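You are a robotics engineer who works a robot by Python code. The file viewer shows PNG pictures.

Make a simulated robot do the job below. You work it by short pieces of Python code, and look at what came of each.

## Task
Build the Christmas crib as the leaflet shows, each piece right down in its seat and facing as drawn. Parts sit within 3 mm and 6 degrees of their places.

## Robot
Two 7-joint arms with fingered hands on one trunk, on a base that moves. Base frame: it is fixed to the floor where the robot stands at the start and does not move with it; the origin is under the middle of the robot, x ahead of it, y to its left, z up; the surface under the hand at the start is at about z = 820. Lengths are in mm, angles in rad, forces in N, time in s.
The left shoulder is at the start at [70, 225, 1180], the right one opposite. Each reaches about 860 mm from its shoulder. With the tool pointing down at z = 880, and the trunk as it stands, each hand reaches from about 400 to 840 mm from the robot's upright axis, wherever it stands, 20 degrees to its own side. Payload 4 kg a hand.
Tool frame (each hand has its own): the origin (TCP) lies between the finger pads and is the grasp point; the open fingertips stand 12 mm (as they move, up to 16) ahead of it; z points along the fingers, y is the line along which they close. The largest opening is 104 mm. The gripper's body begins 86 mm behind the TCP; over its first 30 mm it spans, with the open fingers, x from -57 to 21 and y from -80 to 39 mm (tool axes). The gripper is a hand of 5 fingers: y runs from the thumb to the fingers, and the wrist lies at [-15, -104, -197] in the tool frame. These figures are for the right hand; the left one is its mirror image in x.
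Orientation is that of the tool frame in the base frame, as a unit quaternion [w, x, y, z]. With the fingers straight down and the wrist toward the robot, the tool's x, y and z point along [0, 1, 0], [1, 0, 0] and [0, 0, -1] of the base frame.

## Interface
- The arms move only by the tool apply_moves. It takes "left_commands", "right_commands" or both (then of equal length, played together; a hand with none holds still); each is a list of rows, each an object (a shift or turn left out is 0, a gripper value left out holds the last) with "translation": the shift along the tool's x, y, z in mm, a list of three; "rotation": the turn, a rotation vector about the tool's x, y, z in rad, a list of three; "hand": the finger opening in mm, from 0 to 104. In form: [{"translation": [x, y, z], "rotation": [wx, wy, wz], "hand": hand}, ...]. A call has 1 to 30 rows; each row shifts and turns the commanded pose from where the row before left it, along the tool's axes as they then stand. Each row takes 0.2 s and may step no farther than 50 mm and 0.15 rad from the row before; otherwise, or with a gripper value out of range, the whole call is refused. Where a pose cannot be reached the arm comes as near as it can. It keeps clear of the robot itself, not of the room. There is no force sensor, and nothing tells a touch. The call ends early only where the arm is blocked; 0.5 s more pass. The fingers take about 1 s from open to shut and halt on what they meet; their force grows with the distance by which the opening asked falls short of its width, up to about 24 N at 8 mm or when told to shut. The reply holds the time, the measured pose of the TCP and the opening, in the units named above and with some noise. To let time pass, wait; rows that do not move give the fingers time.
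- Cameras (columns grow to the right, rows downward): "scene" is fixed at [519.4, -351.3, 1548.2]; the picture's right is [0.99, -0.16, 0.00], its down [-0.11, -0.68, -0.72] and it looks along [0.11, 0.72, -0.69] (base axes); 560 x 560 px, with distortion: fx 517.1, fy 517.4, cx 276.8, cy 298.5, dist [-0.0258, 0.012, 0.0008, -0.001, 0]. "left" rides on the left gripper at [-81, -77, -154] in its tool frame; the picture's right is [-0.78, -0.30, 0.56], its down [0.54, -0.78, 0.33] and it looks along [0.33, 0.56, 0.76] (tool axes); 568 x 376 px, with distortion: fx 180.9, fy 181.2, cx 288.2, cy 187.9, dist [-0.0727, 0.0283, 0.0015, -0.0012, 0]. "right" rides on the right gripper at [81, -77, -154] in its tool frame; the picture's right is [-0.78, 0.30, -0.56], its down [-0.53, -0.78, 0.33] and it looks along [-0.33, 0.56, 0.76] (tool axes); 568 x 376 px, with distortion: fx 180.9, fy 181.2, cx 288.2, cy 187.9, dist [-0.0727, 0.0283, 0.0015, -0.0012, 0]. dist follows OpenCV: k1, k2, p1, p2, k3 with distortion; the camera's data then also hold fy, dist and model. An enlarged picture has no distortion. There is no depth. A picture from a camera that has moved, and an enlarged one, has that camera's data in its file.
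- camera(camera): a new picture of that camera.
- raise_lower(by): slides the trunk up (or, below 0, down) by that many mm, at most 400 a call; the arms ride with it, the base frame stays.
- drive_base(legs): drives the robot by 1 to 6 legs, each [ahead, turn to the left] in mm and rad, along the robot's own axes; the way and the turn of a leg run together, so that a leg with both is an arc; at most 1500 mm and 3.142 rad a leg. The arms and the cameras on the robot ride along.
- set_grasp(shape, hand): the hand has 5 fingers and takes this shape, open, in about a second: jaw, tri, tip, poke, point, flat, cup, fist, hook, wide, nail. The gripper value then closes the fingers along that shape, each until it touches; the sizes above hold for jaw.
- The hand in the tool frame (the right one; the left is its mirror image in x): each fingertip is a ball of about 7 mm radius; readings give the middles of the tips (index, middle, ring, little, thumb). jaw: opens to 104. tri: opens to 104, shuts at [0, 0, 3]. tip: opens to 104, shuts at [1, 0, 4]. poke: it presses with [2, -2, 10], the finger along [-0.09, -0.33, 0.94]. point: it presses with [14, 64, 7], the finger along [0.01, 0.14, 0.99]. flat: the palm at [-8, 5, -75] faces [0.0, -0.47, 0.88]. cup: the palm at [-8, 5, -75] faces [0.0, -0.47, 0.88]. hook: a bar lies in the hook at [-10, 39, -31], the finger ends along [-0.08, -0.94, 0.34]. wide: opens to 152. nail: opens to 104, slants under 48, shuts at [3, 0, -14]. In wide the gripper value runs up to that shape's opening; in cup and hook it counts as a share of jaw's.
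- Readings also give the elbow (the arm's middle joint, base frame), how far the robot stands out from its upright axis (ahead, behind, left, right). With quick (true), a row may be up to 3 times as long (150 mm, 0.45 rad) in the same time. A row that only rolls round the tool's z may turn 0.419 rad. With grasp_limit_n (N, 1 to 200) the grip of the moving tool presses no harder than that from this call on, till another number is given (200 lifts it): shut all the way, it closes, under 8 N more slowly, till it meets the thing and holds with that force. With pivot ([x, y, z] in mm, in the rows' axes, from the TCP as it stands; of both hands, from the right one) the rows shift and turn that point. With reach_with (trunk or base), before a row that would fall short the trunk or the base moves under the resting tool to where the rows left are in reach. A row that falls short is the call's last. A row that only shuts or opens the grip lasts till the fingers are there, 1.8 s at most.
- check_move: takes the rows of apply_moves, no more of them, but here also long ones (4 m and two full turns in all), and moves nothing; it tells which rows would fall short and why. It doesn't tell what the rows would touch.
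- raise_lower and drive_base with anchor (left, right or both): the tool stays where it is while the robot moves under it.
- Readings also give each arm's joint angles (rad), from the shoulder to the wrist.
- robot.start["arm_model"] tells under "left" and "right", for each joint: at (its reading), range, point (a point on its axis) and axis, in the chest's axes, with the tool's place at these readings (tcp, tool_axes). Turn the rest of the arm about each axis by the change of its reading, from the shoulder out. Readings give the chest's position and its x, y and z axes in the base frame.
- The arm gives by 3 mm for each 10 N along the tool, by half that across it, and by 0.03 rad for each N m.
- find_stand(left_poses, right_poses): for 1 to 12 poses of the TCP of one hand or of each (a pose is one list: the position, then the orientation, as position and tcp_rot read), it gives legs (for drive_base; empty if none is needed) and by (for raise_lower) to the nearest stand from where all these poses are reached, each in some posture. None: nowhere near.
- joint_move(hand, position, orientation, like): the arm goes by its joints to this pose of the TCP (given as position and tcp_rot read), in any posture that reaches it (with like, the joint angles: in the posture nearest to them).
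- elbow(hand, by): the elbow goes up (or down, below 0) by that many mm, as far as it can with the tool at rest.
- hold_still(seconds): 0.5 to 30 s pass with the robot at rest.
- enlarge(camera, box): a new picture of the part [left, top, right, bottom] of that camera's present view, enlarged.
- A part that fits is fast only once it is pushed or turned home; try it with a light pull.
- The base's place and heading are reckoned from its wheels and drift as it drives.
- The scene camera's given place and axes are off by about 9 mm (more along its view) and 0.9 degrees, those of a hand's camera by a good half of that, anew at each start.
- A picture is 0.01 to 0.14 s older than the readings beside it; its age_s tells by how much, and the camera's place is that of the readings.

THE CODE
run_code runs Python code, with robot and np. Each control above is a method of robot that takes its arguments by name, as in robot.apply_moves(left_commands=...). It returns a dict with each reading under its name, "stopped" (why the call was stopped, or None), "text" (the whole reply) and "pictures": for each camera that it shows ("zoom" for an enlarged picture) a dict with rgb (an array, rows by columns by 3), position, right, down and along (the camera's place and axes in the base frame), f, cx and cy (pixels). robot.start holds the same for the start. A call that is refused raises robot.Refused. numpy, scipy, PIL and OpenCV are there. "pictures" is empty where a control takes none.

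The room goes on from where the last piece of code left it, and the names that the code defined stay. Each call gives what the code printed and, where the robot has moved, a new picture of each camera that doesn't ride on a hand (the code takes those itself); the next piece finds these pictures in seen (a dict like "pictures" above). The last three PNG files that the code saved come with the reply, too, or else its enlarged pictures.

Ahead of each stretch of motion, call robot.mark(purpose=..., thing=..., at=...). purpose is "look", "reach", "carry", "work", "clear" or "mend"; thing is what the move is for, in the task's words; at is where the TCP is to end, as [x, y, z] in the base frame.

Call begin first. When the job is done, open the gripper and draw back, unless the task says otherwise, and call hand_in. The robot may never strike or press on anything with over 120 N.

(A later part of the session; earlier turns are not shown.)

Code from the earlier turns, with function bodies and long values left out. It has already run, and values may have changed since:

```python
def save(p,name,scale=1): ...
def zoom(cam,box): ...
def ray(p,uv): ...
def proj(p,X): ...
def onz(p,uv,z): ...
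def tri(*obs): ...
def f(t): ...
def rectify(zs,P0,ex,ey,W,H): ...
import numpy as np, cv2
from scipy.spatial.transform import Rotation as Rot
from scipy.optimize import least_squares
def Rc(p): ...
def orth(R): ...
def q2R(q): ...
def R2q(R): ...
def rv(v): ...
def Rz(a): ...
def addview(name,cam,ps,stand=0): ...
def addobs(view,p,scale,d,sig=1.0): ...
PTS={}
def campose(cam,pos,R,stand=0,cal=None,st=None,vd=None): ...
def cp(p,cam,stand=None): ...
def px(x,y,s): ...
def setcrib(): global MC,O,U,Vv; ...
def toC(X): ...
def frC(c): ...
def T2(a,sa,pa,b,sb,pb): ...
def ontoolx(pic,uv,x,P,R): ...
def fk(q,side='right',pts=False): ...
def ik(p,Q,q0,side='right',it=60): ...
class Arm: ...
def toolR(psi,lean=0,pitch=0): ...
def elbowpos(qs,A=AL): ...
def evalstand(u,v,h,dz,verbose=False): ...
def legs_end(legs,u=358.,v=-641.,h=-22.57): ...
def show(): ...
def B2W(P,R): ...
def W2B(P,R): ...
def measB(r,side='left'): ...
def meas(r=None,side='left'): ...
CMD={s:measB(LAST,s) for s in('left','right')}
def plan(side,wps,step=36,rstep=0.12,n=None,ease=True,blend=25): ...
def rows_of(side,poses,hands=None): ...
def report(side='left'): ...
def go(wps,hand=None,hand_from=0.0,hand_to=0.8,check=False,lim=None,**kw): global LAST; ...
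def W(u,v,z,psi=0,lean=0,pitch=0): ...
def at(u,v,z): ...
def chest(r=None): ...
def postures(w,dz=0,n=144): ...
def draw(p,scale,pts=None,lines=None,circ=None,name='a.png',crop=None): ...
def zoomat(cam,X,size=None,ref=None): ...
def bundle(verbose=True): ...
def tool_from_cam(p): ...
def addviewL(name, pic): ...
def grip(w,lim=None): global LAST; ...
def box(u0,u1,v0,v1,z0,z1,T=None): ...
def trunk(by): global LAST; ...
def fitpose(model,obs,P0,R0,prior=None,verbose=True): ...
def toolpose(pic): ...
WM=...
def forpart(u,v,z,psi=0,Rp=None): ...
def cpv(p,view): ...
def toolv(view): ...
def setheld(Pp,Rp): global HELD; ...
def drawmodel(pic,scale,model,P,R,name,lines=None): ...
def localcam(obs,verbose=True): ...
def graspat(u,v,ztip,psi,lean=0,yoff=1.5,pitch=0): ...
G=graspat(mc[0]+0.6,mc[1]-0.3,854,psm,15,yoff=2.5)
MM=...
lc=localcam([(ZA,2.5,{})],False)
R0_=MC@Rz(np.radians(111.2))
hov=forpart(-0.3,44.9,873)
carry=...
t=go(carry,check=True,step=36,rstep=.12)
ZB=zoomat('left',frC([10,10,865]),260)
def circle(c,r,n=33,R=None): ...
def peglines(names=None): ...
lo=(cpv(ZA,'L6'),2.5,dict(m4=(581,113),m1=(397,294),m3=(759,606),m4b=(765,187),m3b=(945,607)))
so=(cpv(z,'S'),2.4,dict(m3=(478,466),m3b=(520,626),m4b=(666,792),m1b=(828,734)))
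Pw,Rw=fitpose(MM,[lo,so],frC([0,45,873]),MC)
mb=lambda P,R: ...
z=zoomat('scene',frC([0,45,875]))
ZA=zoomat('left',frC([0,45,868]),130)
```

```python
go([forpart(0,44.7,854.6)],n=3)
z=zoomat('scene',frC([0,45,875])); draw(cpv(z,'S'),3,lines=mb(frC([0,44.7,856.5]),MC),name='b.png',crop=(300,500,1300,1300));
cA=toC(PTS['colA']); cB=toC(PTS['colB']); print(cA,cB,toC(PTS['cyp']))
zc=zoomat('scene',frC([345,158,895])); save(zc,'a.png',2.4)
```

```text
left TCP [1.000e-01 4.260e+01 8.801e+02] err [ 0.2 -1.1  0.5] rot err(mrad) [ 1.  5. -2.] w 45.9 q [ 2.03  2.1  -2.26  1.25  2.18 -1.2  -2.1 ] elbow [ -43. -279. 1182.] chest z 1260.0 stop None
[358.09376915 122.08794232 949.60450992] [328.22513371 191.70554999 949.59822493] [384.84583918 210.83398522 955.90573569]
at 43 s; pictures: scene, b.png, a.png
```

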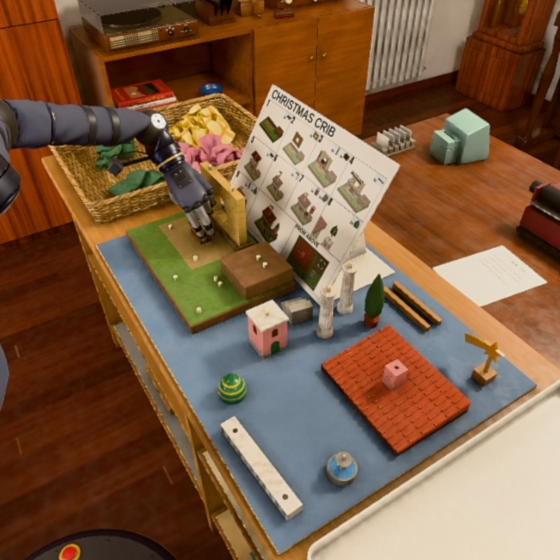

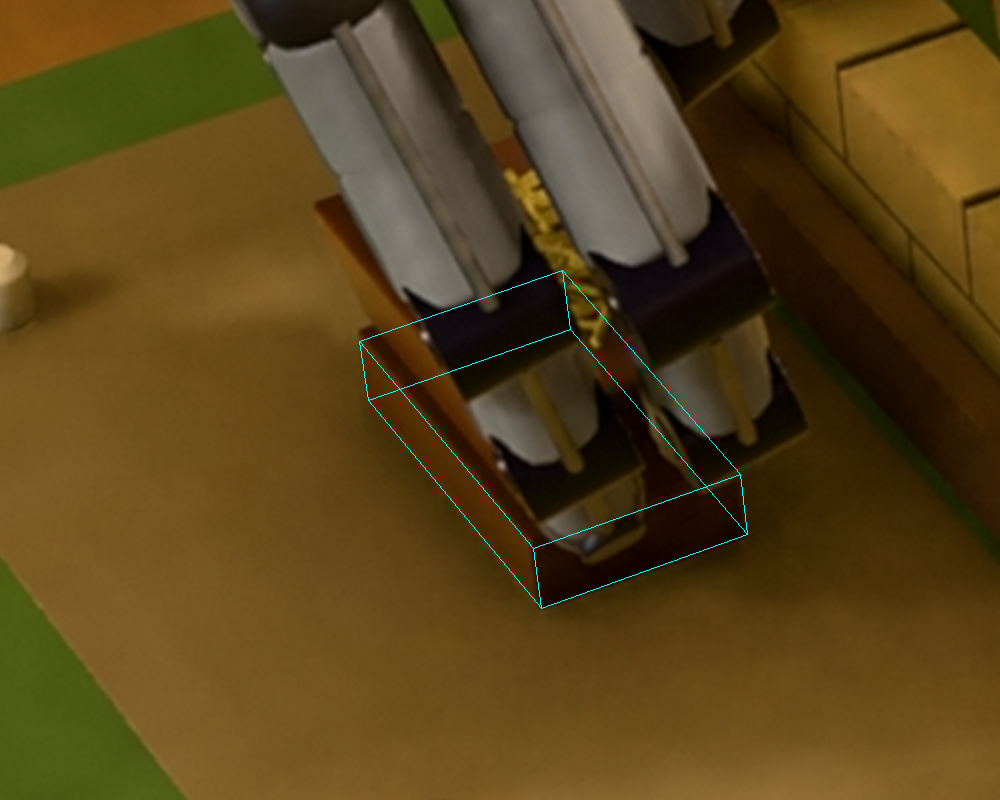

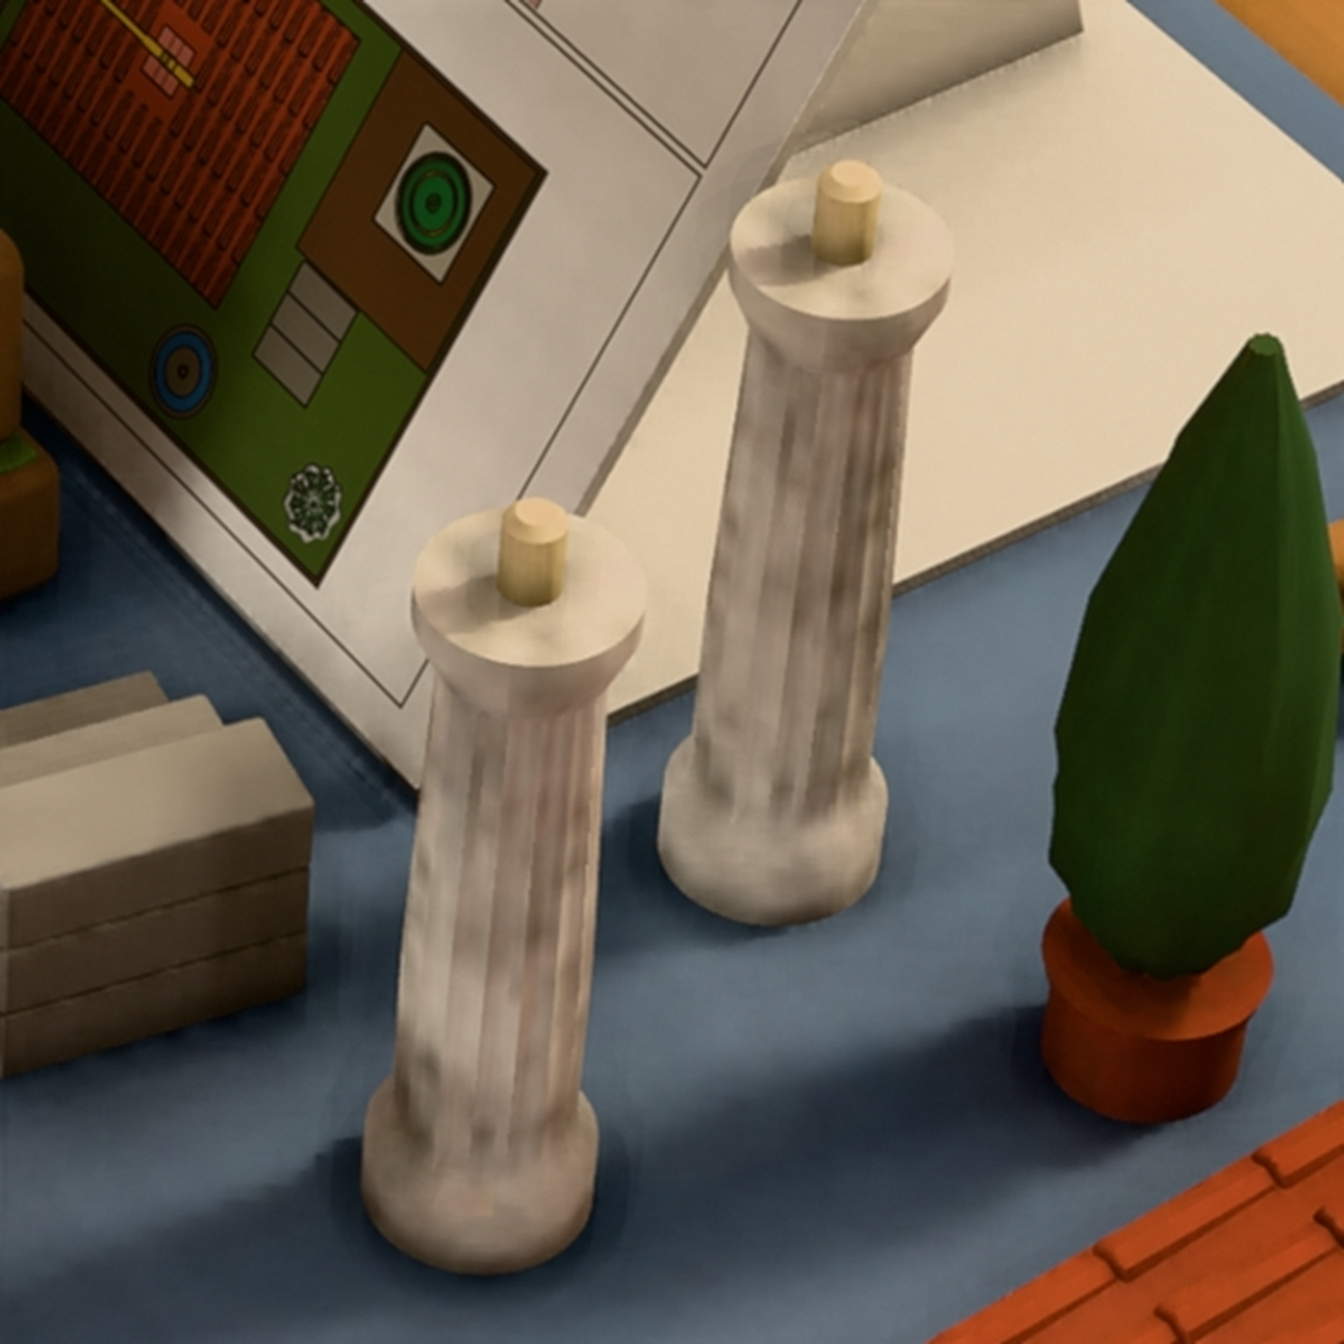

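```python
robot.mark(purpose='clear',thing='manger',at=at(0,40,935))
grip(66)
Pc,Rc0=B2W(*CMD['left'])
G=graspat(cA[0],cA[1],916,-35,0,yoff=0)
path=[(Pc+[0,0,50]-4*Vv,Rc0),W(120,25,985,-72,10),W(280,85,1000,-48,3),(G[0]+[0,0,65],G[1]),(G[0]+[0,0,45],G[1])]
t=go(path,check=True,step=38); print(t[:200])
robot.mark(purpose='reach',thing='column',at=at(*toC(G[0])))
if t.startswith('every'): go(path,step=38,hand=44,hand_from=0.3,hand_to=0.8)
def collines(P,R): return [circle(P+R@[0,0,h],r,R=R) for h,r in COLP]
COLP=[(0,14.5),(106,13.7),(117.6,2.5)]
z=zoomat('scene',frC([345,158,895])); draw(z,2.4,lines=collines(frC([cA[0],cA[1],832]),MC)+collines(frC([cB[0],cB[1],832]),MC),name='b.png')
ZA=zoomat('left',frC([cA[0],cA[1],900]),150); draw(ZA,2.5,lines=collines(frC([cA[0],cA[1],832]),MC),name='a.png')
zm=zoomat('scene',frC([0,45,875])); draw(cpv(zm,'S'),2.4,lines=mb(frC([0,44.7,856.5]),MC),name='c.png');
```

```text
left TCP [  0.9  43.8 877.8] err [ 1.   0.1 -1.8] rot err(mrad) [ 1.  5. -4.] w 66.7 q [ 2.03  2.1  -2.27  1.24  2.18 -1.2  -2.1 ] elbow [ -44. -282. 1182.] chest z 1260.0 stop None
[[-9.0, 40.0, 3.4], [9.5, 39.7, 4.6], [24.8, -6.6, -58.8], [37.5, -8.1, -63.8], [0.3, -42.0, 3.9]]
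every row is in reach
left fingertips at the last pose, as now bent (base frame): [[737.0, 277.0, 960.0], [740.0, 295.0, 960.0], [698.0, 320.0, 1022.0], [699.0, 332.0, 1028.0], [658.0, 303.0, 961.0]]
left TCP [359.5 120.3 962.2] err [ 1.4 -1.8 -2.5] rot err(mrad) [-4.  1. -4.] w 44.4 q [ 1.46  1.48 -1.78  1.96  1.01 -0.74  0.72] elbow [  30. -112. 1252.] chest z 1262.7 stop None
at 48 s; pictures: scene, b.png, a.png, c.png
```

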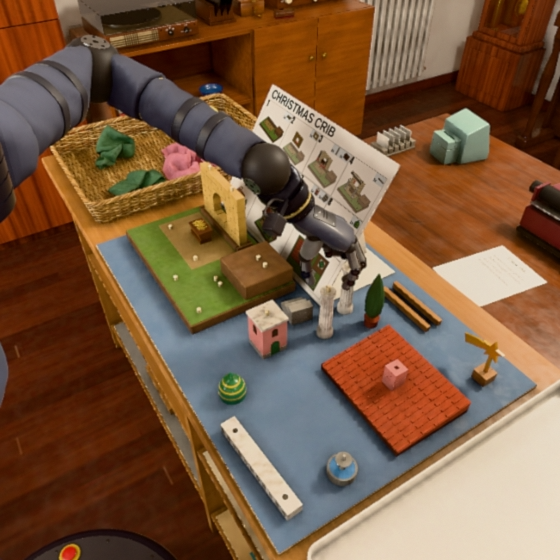

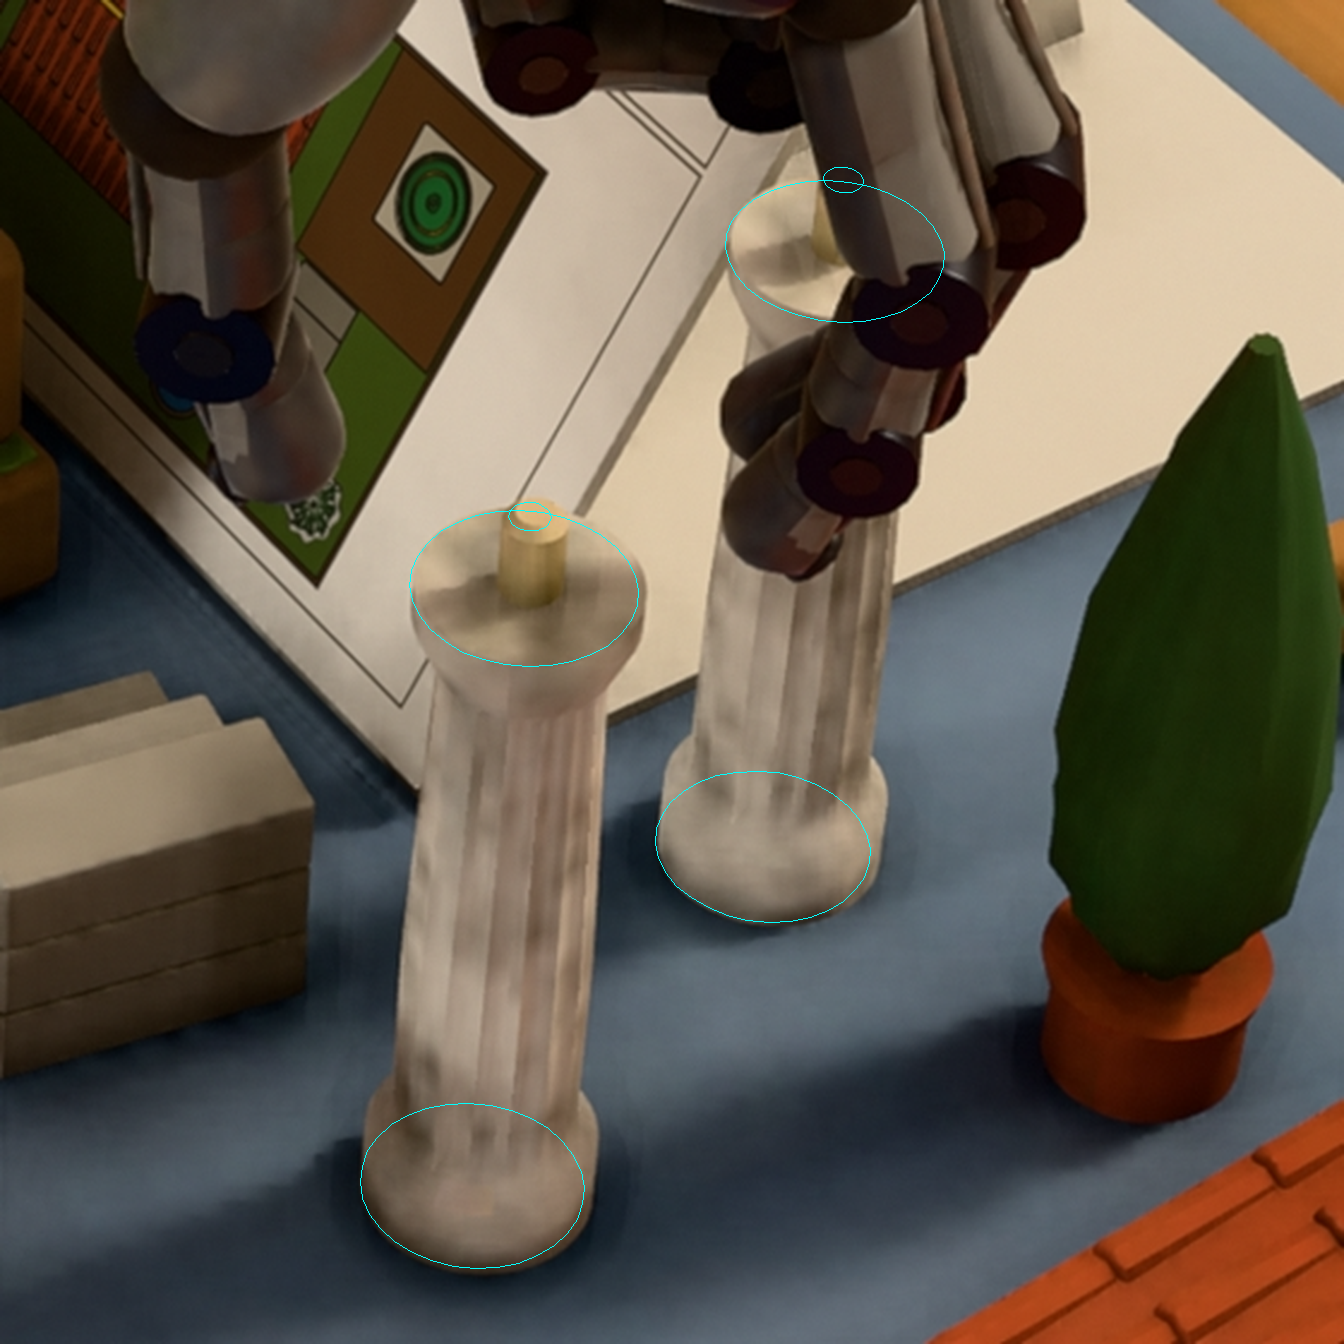

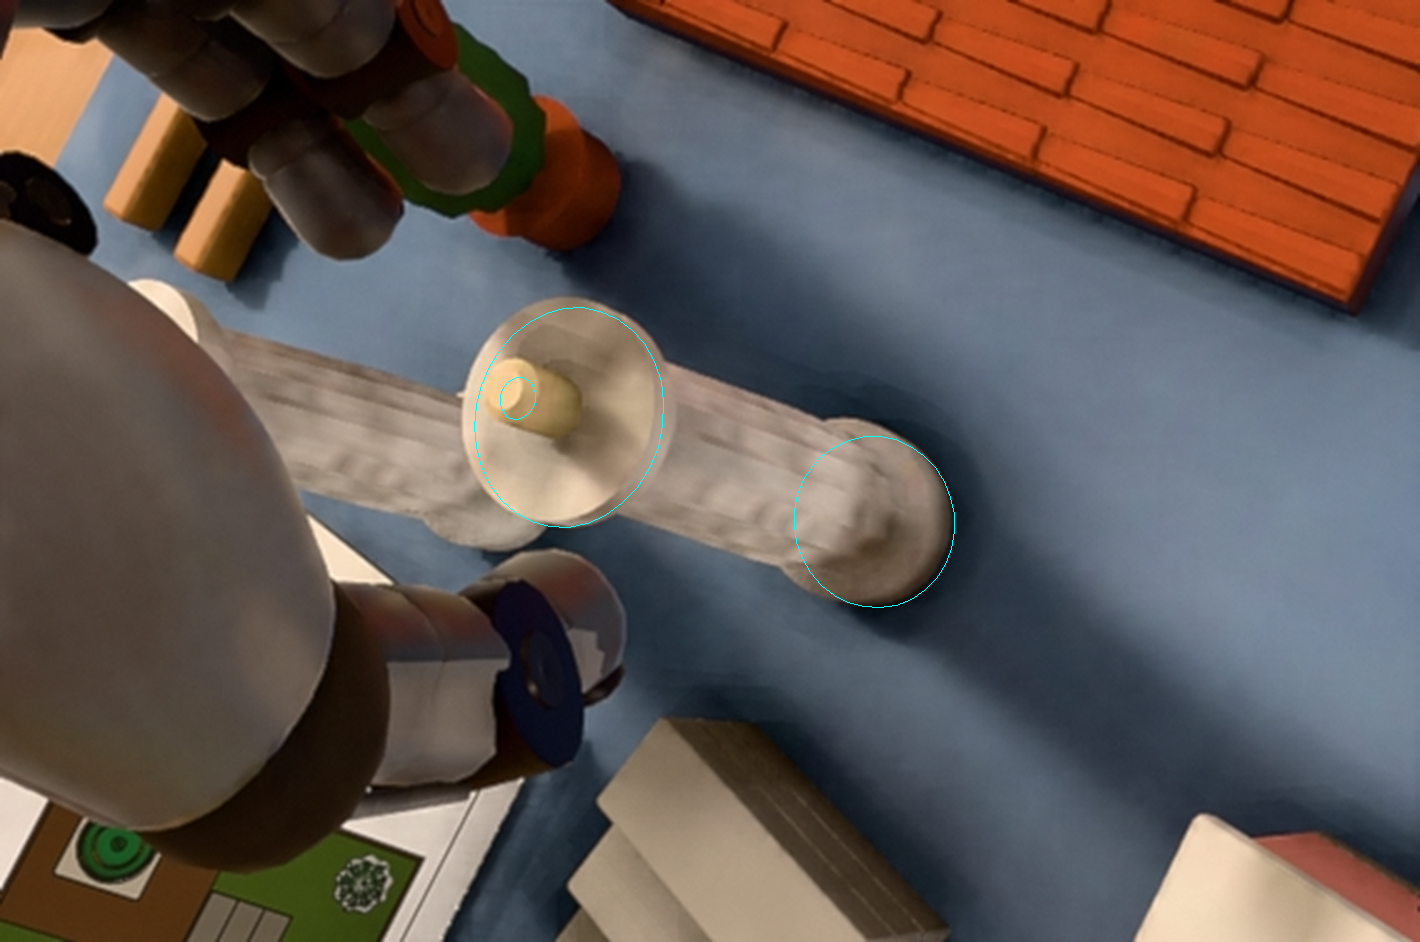

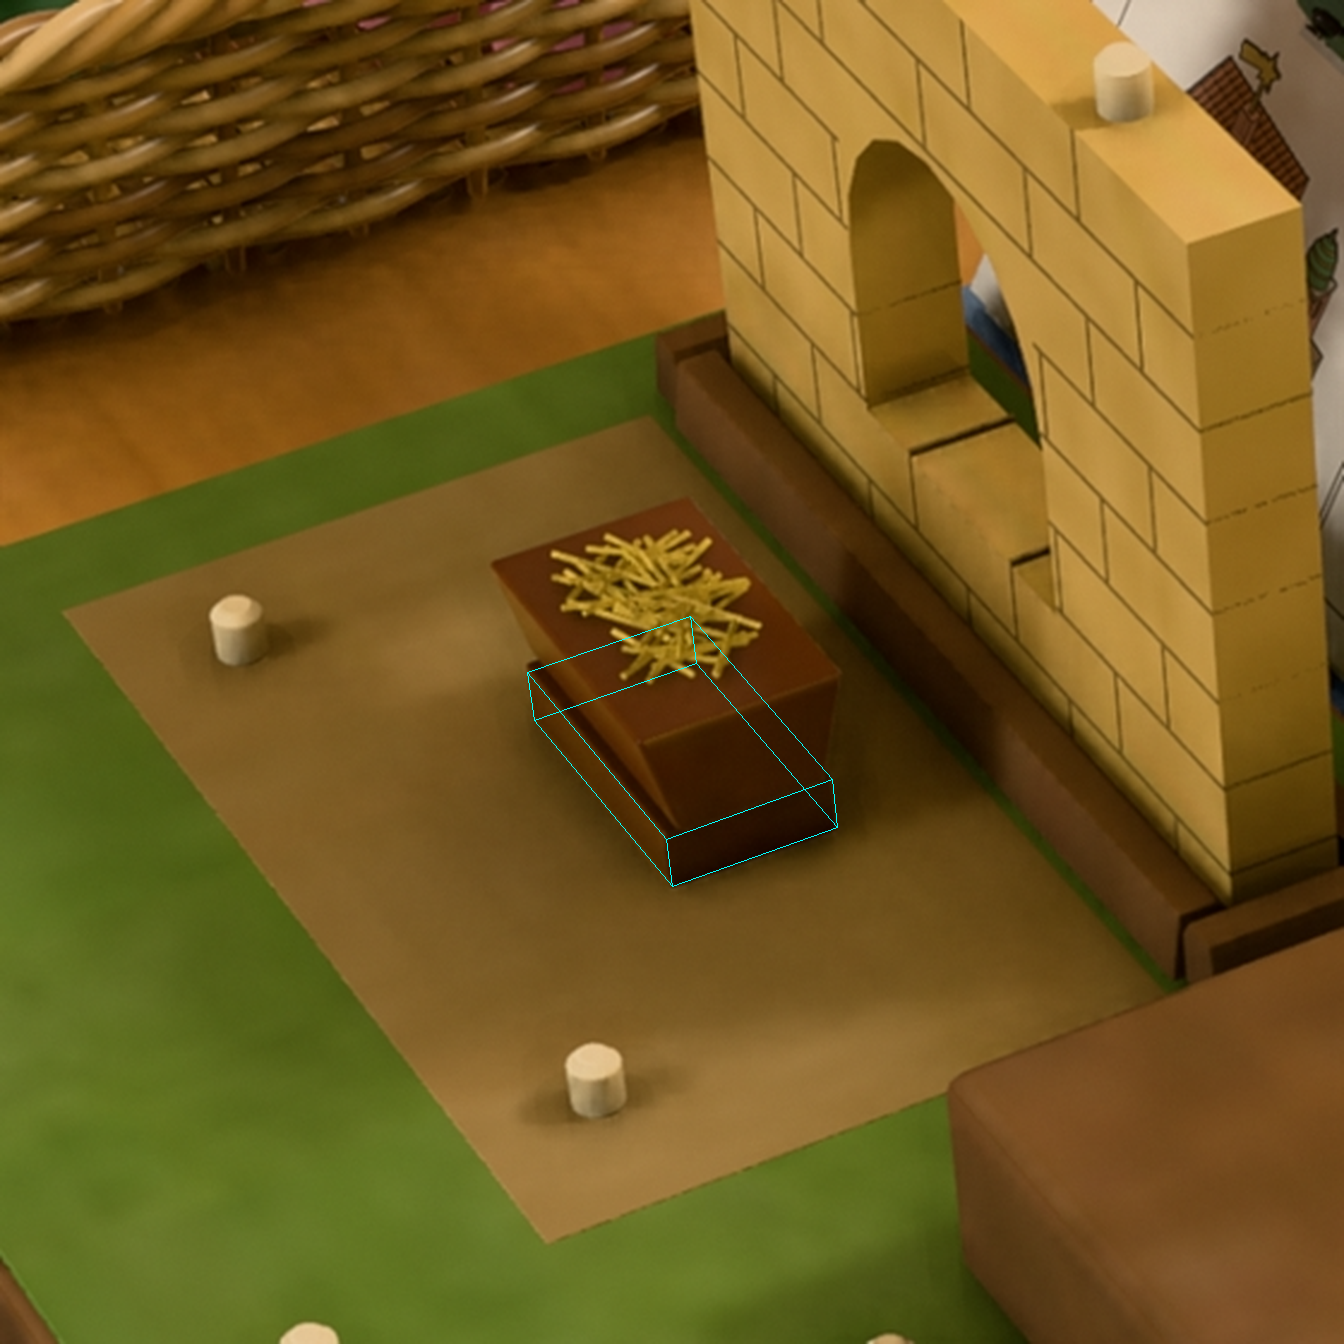

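```python
def circres(pic,s,pts,c,r,R):
    C=(proj(pic,np.array(circle(c,r,181,R)))+.5)*s; out=[]; dist=(np.array(c)-pic['position'])@pic['along']; cen=C.mean(0)
    for q in pts:
        q=np.array(q,float); a=C[:-1]; b=C[1:]; t=np.clip(((q-a)*(b-a)).sum(1)/((b-a)**2).sum(1),0,1); n=a+t[:,None]*(b-a); d=np.linalg.norm(n-q,axis=1); i=d.argmin()
        out.append(d[i]*np.sign((q-n[i])@(n[i]-cen))/s*dist/pic['f'])
    return np.array(out)
def fitround(items,P0,tilt=True,prior=None,verbose=True,R0=None):
    """items: (pic,scale,h,r,[pixels]); r=0: the axis point itself"""
    R0=MC if R0 is None else R0
    def un(x): return P0+MC@x[:3], rv(MC@np.r_[x[3:5],0]/1000)@R0
    def res(x):
        P,R=un(x); out=[x/np.array(prior or [30,30,30,60 if tilt else .1,60 if tilt else .1])*.25]
        for pic,s,h,r,pts in items:
            c=P+R@[0,0,h]
            if r==0: out.append((proj(pic,c)[0]-np.array(px(*pts[0],s)))*((c-pic['position'])@pic['along'])/pic['f'])
            else: out.append(circres(pic,s,pts,c,r,R))
        return np.concatenate(out)
    s=least_squares(res,np.zeros(5),diff_step=None,x_scale=[1,1,1,10,10]); P,R=un(s.x)
    if verbose: print('fit',np.round(toC(P),1),'tilt deg',np.round(np.degrees(Rot.from_matrix(MC.T@R).as_rotvec()),2),'res',np.round(s.fun[5:],1))
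    return P,R
zc_=cpv(zc,'S')
def f(x):
    c=frC([x[0],x[1],831.8])
    return np.r_[circres(zc_,2.4,[(413,590),(646,592),(532,666),(450,643),(612,643)],c+[0,0,x[2]],x[3],MC),circres(zc_,2.4,[(361,1185),(480,1274),(594,1195),(400,1250),(560,1250)],c,x[4],MC),(proj(zc_,c+[0,0,x[5]])[0]-px(535,513,2.4))*.3]
s=least_squares(f,[358,122,106,14,15,117.6]); print(np.round(s.x,1),np.round(s.fun,2))
Hc,Rcap,Rb,Hp=s.x[2:]; COLP=[(0,Rb),(Hc,Rcap),(Hp,2.5)]
# column axis as the hand camera sees it, in the tool frame
lc=localcam([(ZA,2.5,{})],False); za=lc(ZA); X=onz(za,px(513,389,2.5),831.8+Hp); Pt,Rt=tool_from_cam(dict(position=(np.array(ZA['raw']['position'])),right=ZA['raw']['right'],down=ZA['raw']['down'],along=ZA['raw']['along']))
def intool(raw,X_of):
    raw=raw.get('raw',raw); Pt,Rt=toolpose(raw); return Rt.T@(X_of(cp(raw,'left'))-Pt)
rel=intool(ZA,lambda q:onz(q,px(513,389,2.5),831.8+Hp)); print('peg in tool',np.round(rel,1))
Pc,Rc0=B2W(*CMD['left'])
G=(Pc+Rc0@[rel[0],rel[1],0]+[0,0,920.5-Pc[2]],Rc0); print(toC(G[0]))
go([G],step=14)
grip(0,12)
z=zoomat('scene',frC([345,158,895])); save(z,'b.png',2.4)
ZA=zoomat('left',frC([cA[0],cA[1],890]),130); save(ZA,'a.png',2.5)
```

```text
[358.5 122.5 106.8  13.9  15.1 118.5] [-0.02  0.06  0.05  0.18 -0.25 -0.14  0.04  0.15  0.1  -0.13 -0.   -0.  ]
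peg in tool [ 0.5  1.4 11.7]
[358.51082726 123.52003193 920.5       ]
left TCP [358.7 121.8 918.2] err [ 0.2 -1.7 -2.3] rot err(mrad) [-4.  1. -4.] w 44.4 q [ 1.36  1.43 -1.82  1.9   0.89 -0.63  0.82] elbow [  41. -100. 1247.] chest z 1262.7 stop None
left TCP [359.  121.8 918.6] err [ 0.4 -1.7 -1.9] rot err(mrad) [-4.  1. -4.] w 13.4 q [ 1.36  1.43 -1.82  1.9   0.89 -0.63  0.82] elbow [  41. -100. 1247.] chest z 1262.7 stop None
[[-8.9, 11.7, 3.6], [8.1, 13.8, 4.0], [24.5, -7.6, -59.7], [35.4, -7.9, -65.8], [0.3, -15.7, 2.5]]
at 52 s; pictures: scene, b.png, a.png
```

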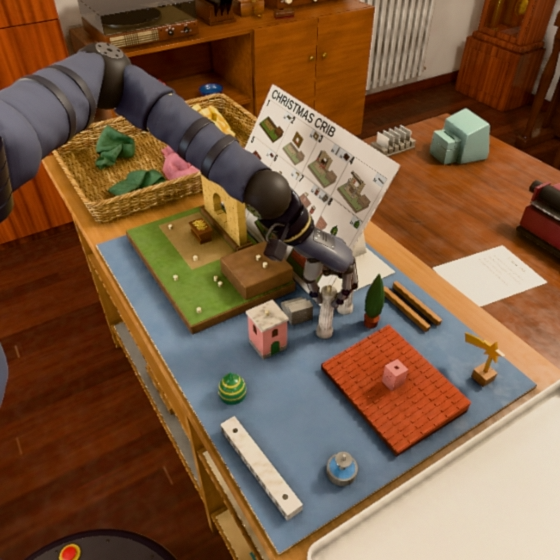

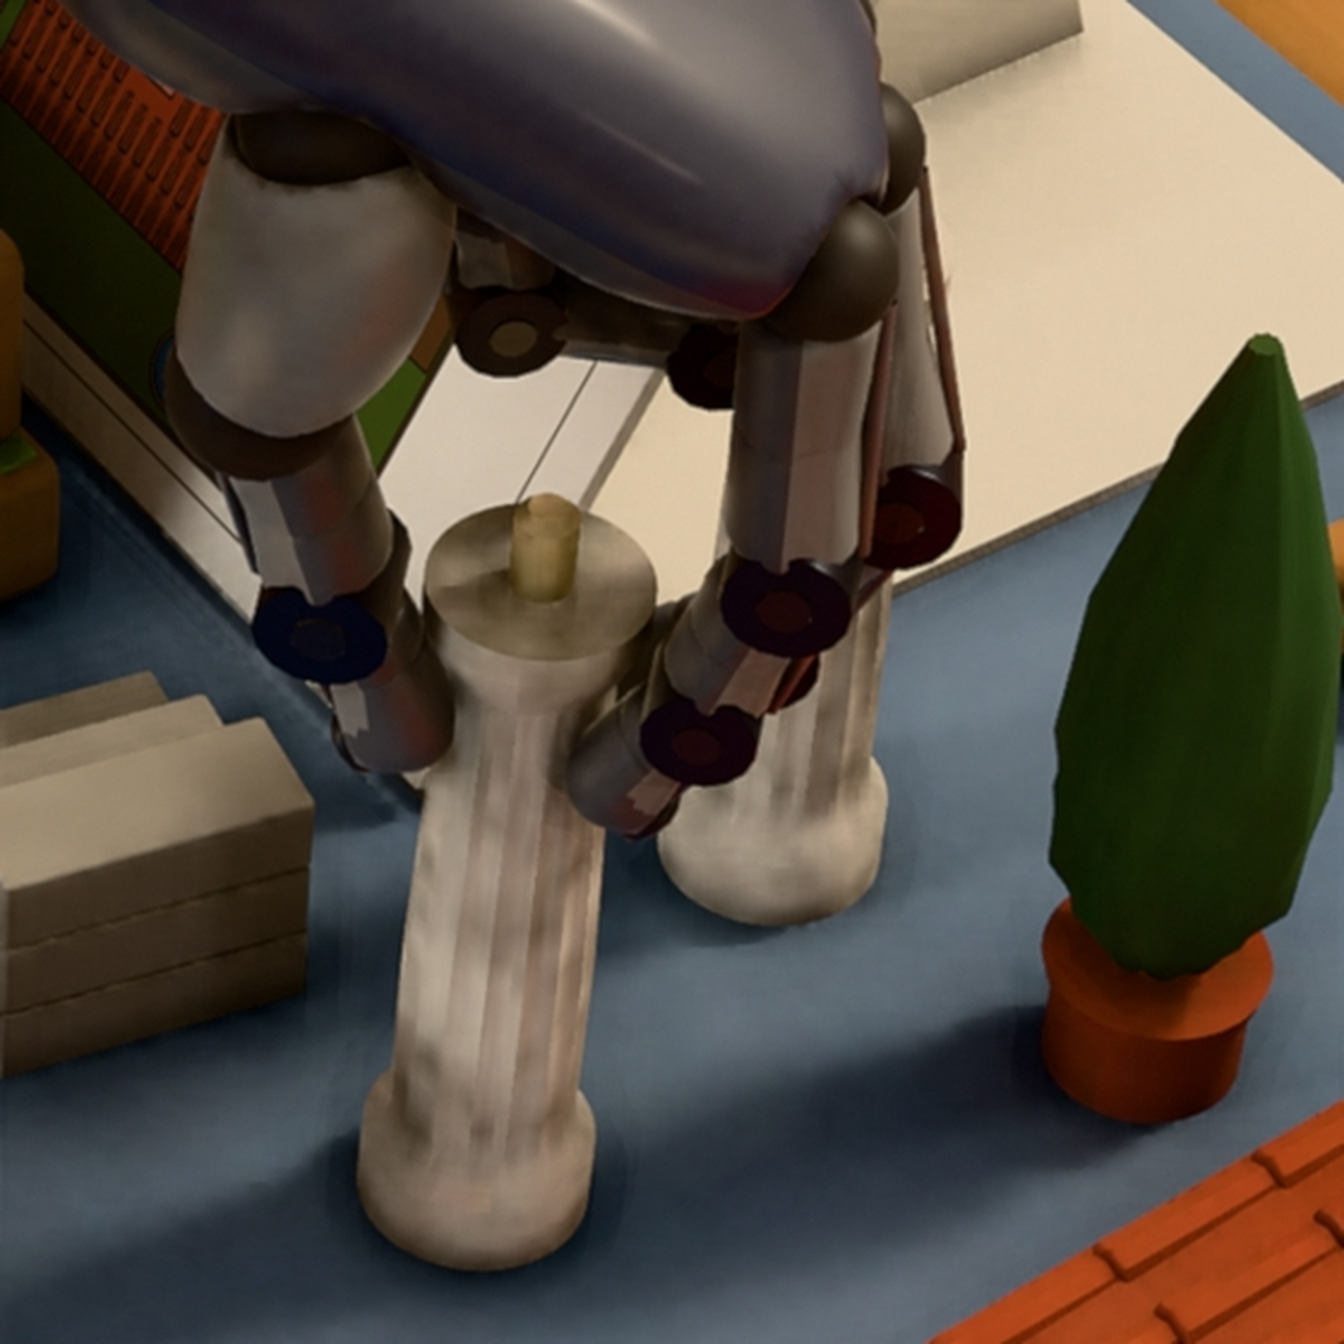

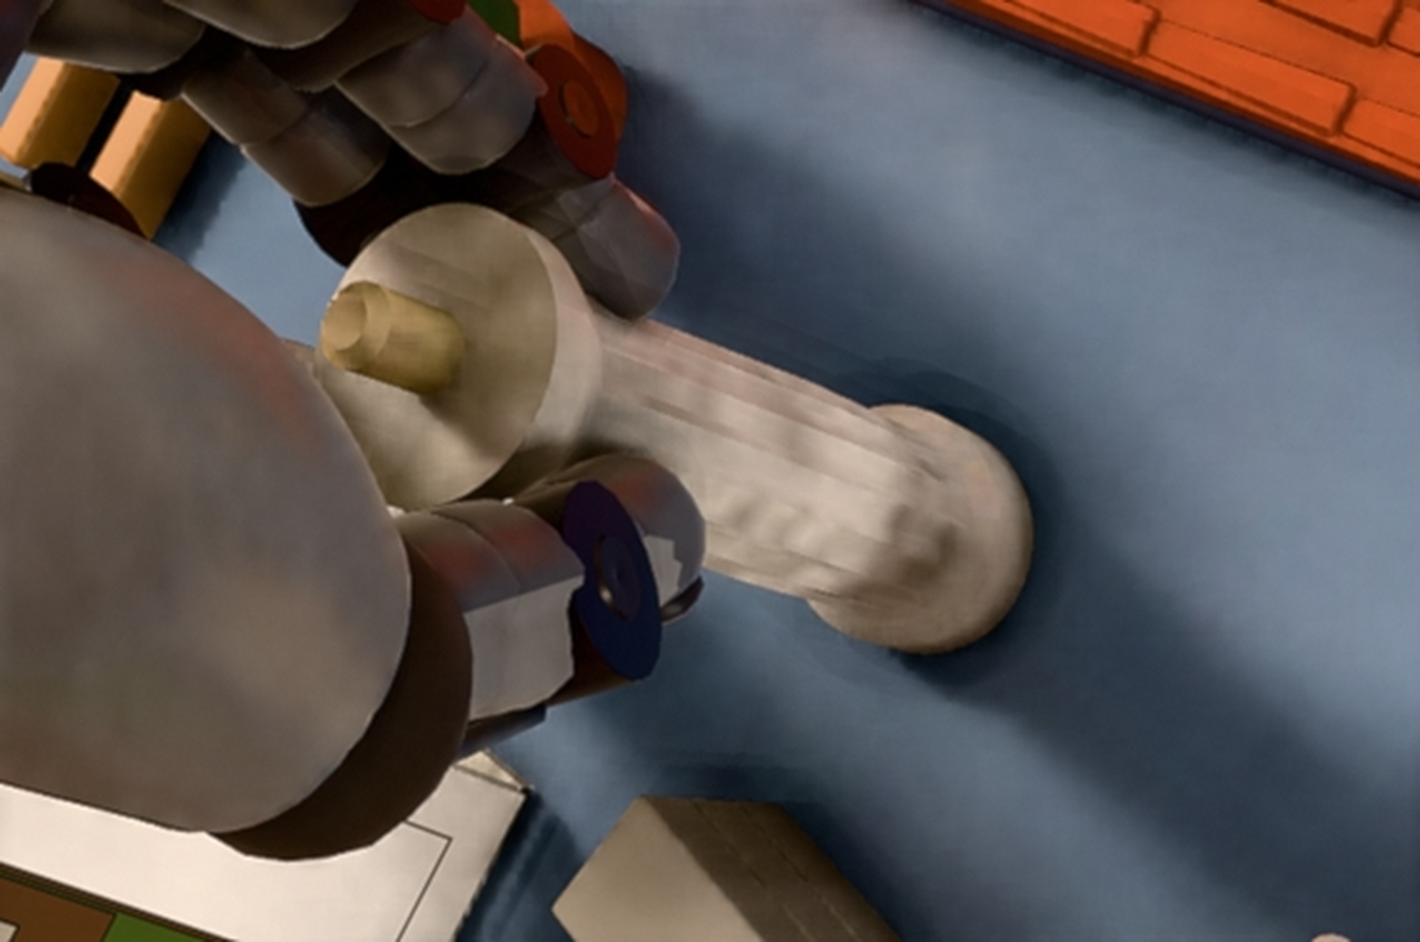

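```python
lc=localcam([(ZA,2.5,{})],False); za=lc(ZA); zs_=cpv(z,'S')
Pw,Rw=fitround([(zs_,2.4,Hp,0,[(547,508)]),(zs_,2.4,Hc,Rcap,[(425,583),(657,585),(543,660)]),(zs_,2.4,0,Rb,[(358,1180),(478,1271),(591,1190)]),
 (za,2.5,Hp,0,[(345,321)]),(za,2.5,Hc,Rcap,[(450,203),(556,330),(500,470)]),(za,2.5,0,Rb,[(1032,540),(930,654),(1005,610),(1005,460)])],frC([358.5,122.5,832]))
setheld(Pw,Rw)
robot.mark(purpose='carry',thing='column',at=at(-65,0,945))
hov=forpart(-64.9,0,874,psi=-15); print(toC(hov[0]))
Pc,Rc0=B2W(*CMD['left'])
carry=[(Pc+[0,0,105],Rc0),(frC([250,70,1030]),hov[1]),(frC([60,5,1020]),hov[1]),(hov[0]+[0,0,45],hov[1]),hov]
t=go(carry,check=True,step=36); print(t[:100])
if t.startswith('every'): go(carry,step=36)
z=zoomat('scene',frC([-65,0,915])); save(z,'b.png',2.4)
ZA=zoomat('left',frC([-65,0,915]),130); save(ZA,'a.png',2.5)
ZB=zoomat('left',frC([0,0,865]),260); save(ZB,'c.png',2.5)
```

```text
fit [357.9 122.4 832.2] tilt deg [-0.83  0.48  0.  ] res [ 0.2 -0.  -0.  -0.  -0.  -0.1  0.3  0.1  0.2  0.1  0.2 -0.1  0.2  0.1
  0.2 -0.1 -0.2]
[-6.51001878e+01 -1.33583662e-01  9.62319792e+02]
every row is in reach
left fingertips at the last pose, as now bent (base frame): [[429.0, 623.0, 95
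left TCP [-6.480e+01  5.000e-01  9.613e+02] err [ 0.3  0.6 -1. ] rot err(mrad) [-1. -3. -2.] w 12.5 q [ 1.8   2.28 -1.89  1.35  2.11 -1.19 -1.35] elbow [ -49. -349. 1212.] chest z 1263.0 stop None
at 56 s; pictures: scene, b.png, a.png, c.png
```

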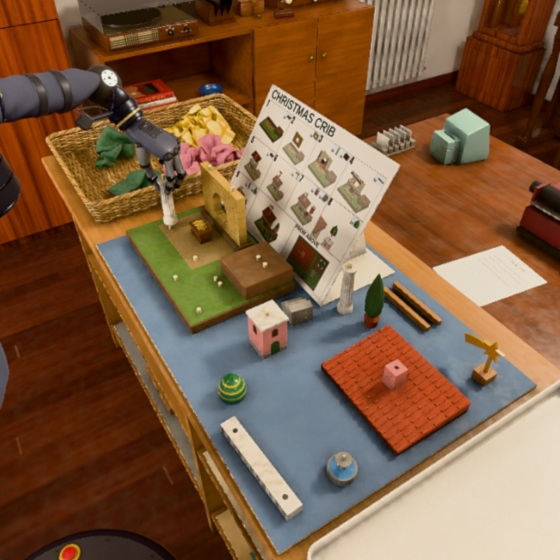

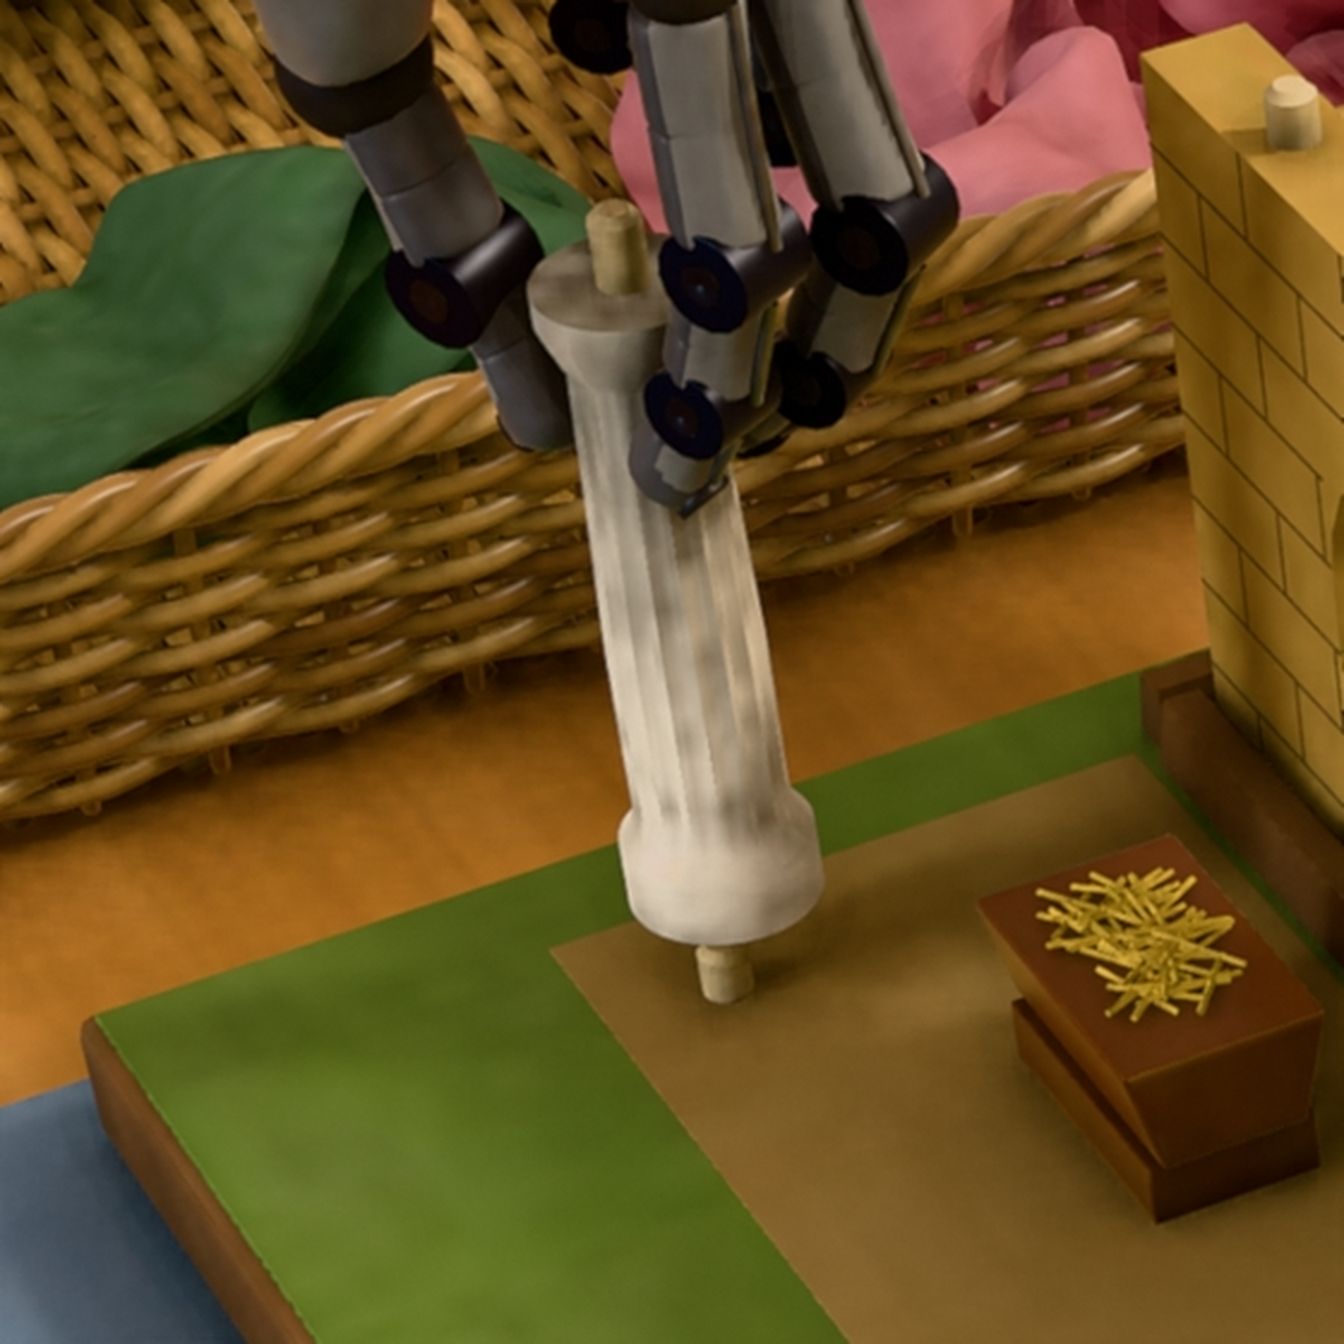

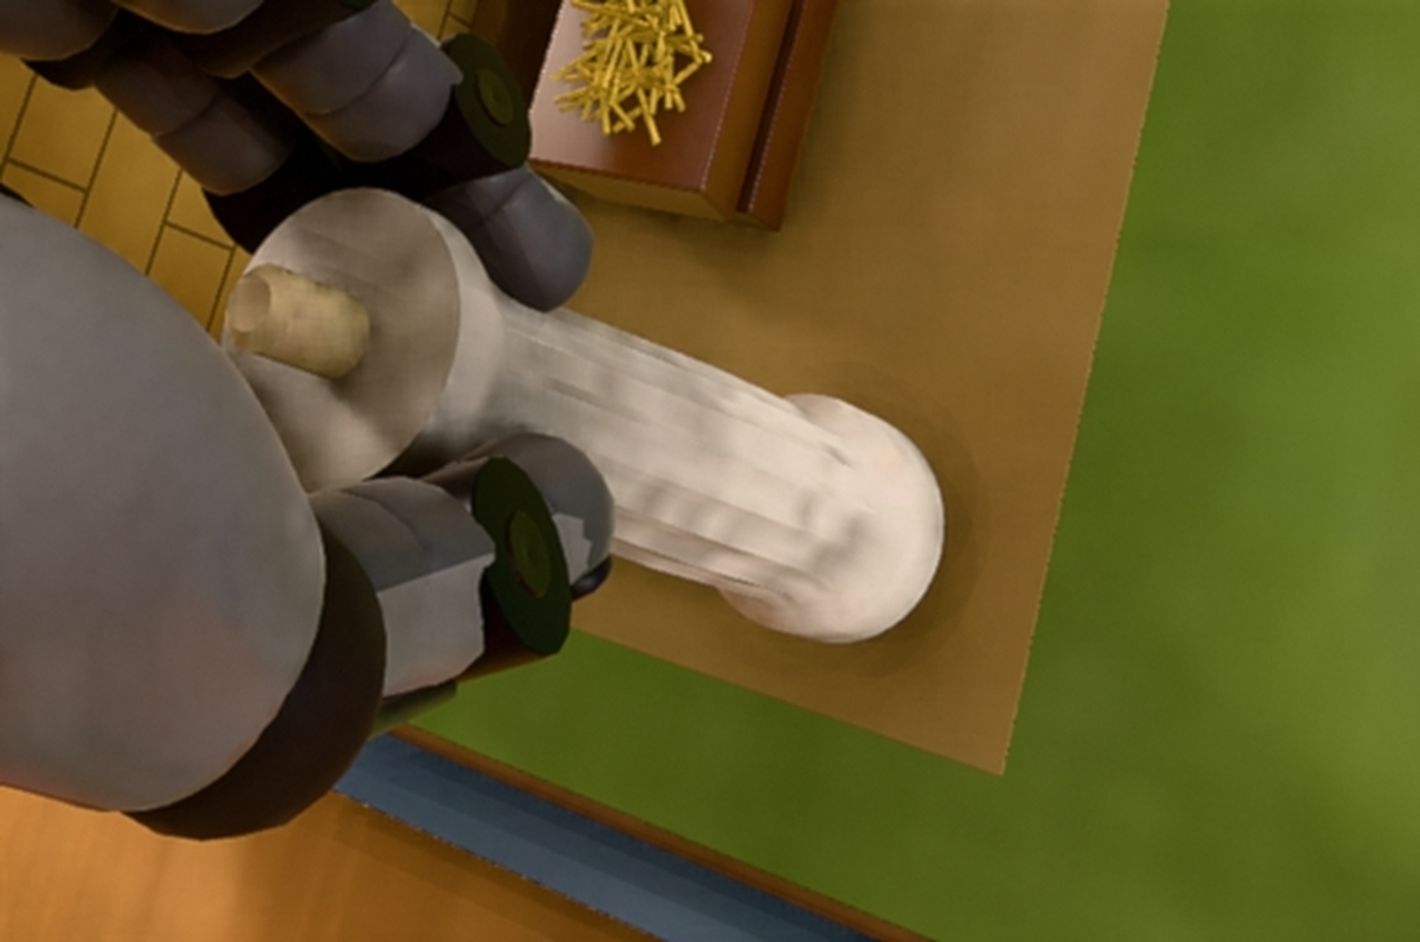

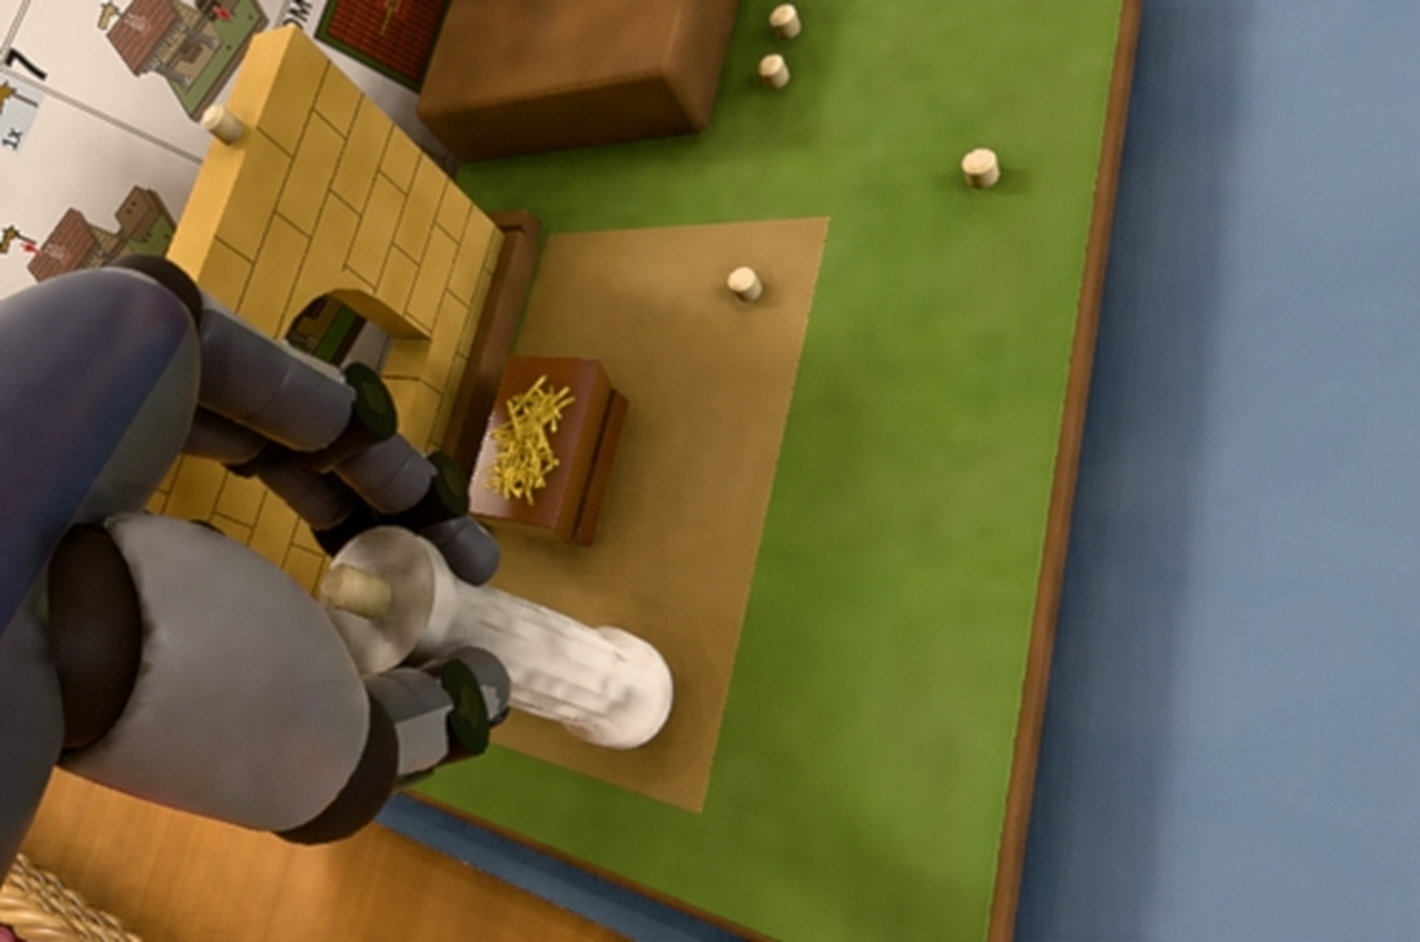

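```python
lc=localcam([(ZA,2.5,dict(sandFL=(1003,774))),(ZB,2.5,dict(sandFR=(829,217),sandFL=(702,812),pColR=(740,278),pFou=(977,160),pStL=(769,64),sandBR=(548,235)))]); za=lc(ZA); zs_=cpv(z,'S')
WALLOBS=[(lc(ZB),2.5,dict(pR=(209,117),FR=(295,26),BR=(254,36))),(cpv(zm,'S'),2.4,dict(pR=(1122,54),FR=(1187,244),BR=(1301,205))),(zs_,2.4,dict(FL=(1140,56),BL=(1247,23),pL=(1290,86)))]
fitpose(WM,WALLOBS,frC([0,103,857]),MC)
Pw,Rw=fitround([(zs_,2.4,Hp,0,[(613,209)]),(zs_,2.4,Hc,Rcap,[(528,293),(560,325),(615,334),(560,249)]),(zs_,2.4,0,Rb,[(629,902),(660,935),(720,945),(790,928),(820,897)]),
 (za,2.5,Hp,0,[(249,303)]),(za,2.5,Hc,Rcap,[(360,187),(460,310),(420,430),(290,215)]),(za,2.5,0,Rb,[(944,525),(840,643),(915,600),(918,448)])],frC([-65,0,874]))
draw(zs_,2.4,lines=collines(Pw,Rw)+peglines(['pColL']),name='b.png'); draw(za,2.5,lines=collines(Pw,Rw)+peglines(['pColL']),name='a.png');
```

```text
cam [-0.2 -0.   0.4 -0.2  0.3 -1.5] res [-0.1 -0.2  0.   0.3 -0.2  0.2 -0.  -0.1 -0.  -0.3  0.1 -0.2  0.1  0. ]
fit [  0.  104.5 857. ] rot deg [ 0.22 -0.21 -0.27] res mm [ 0.9  0.3 -0.  -0.3  0.   0.1 -0.1  0.   0.2 -0.5  0.1 -0.3  0.1 -0.4
 -0.1 -0.1  0.1  0.4]
fit [-65.7   2.3 874.4] tilt deg [-0.5   0.23 -0.  ] res [-0.   0.2 -0.   0.1  0.2  0.2 -0.1 -0.1 -0.   0.3 -0.   0.2 -0.   0.1
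  0.1  0.2  0.1  0.2  0.3 -0.1  0.1]
at 56 s; pictures: b.png, a.png
```

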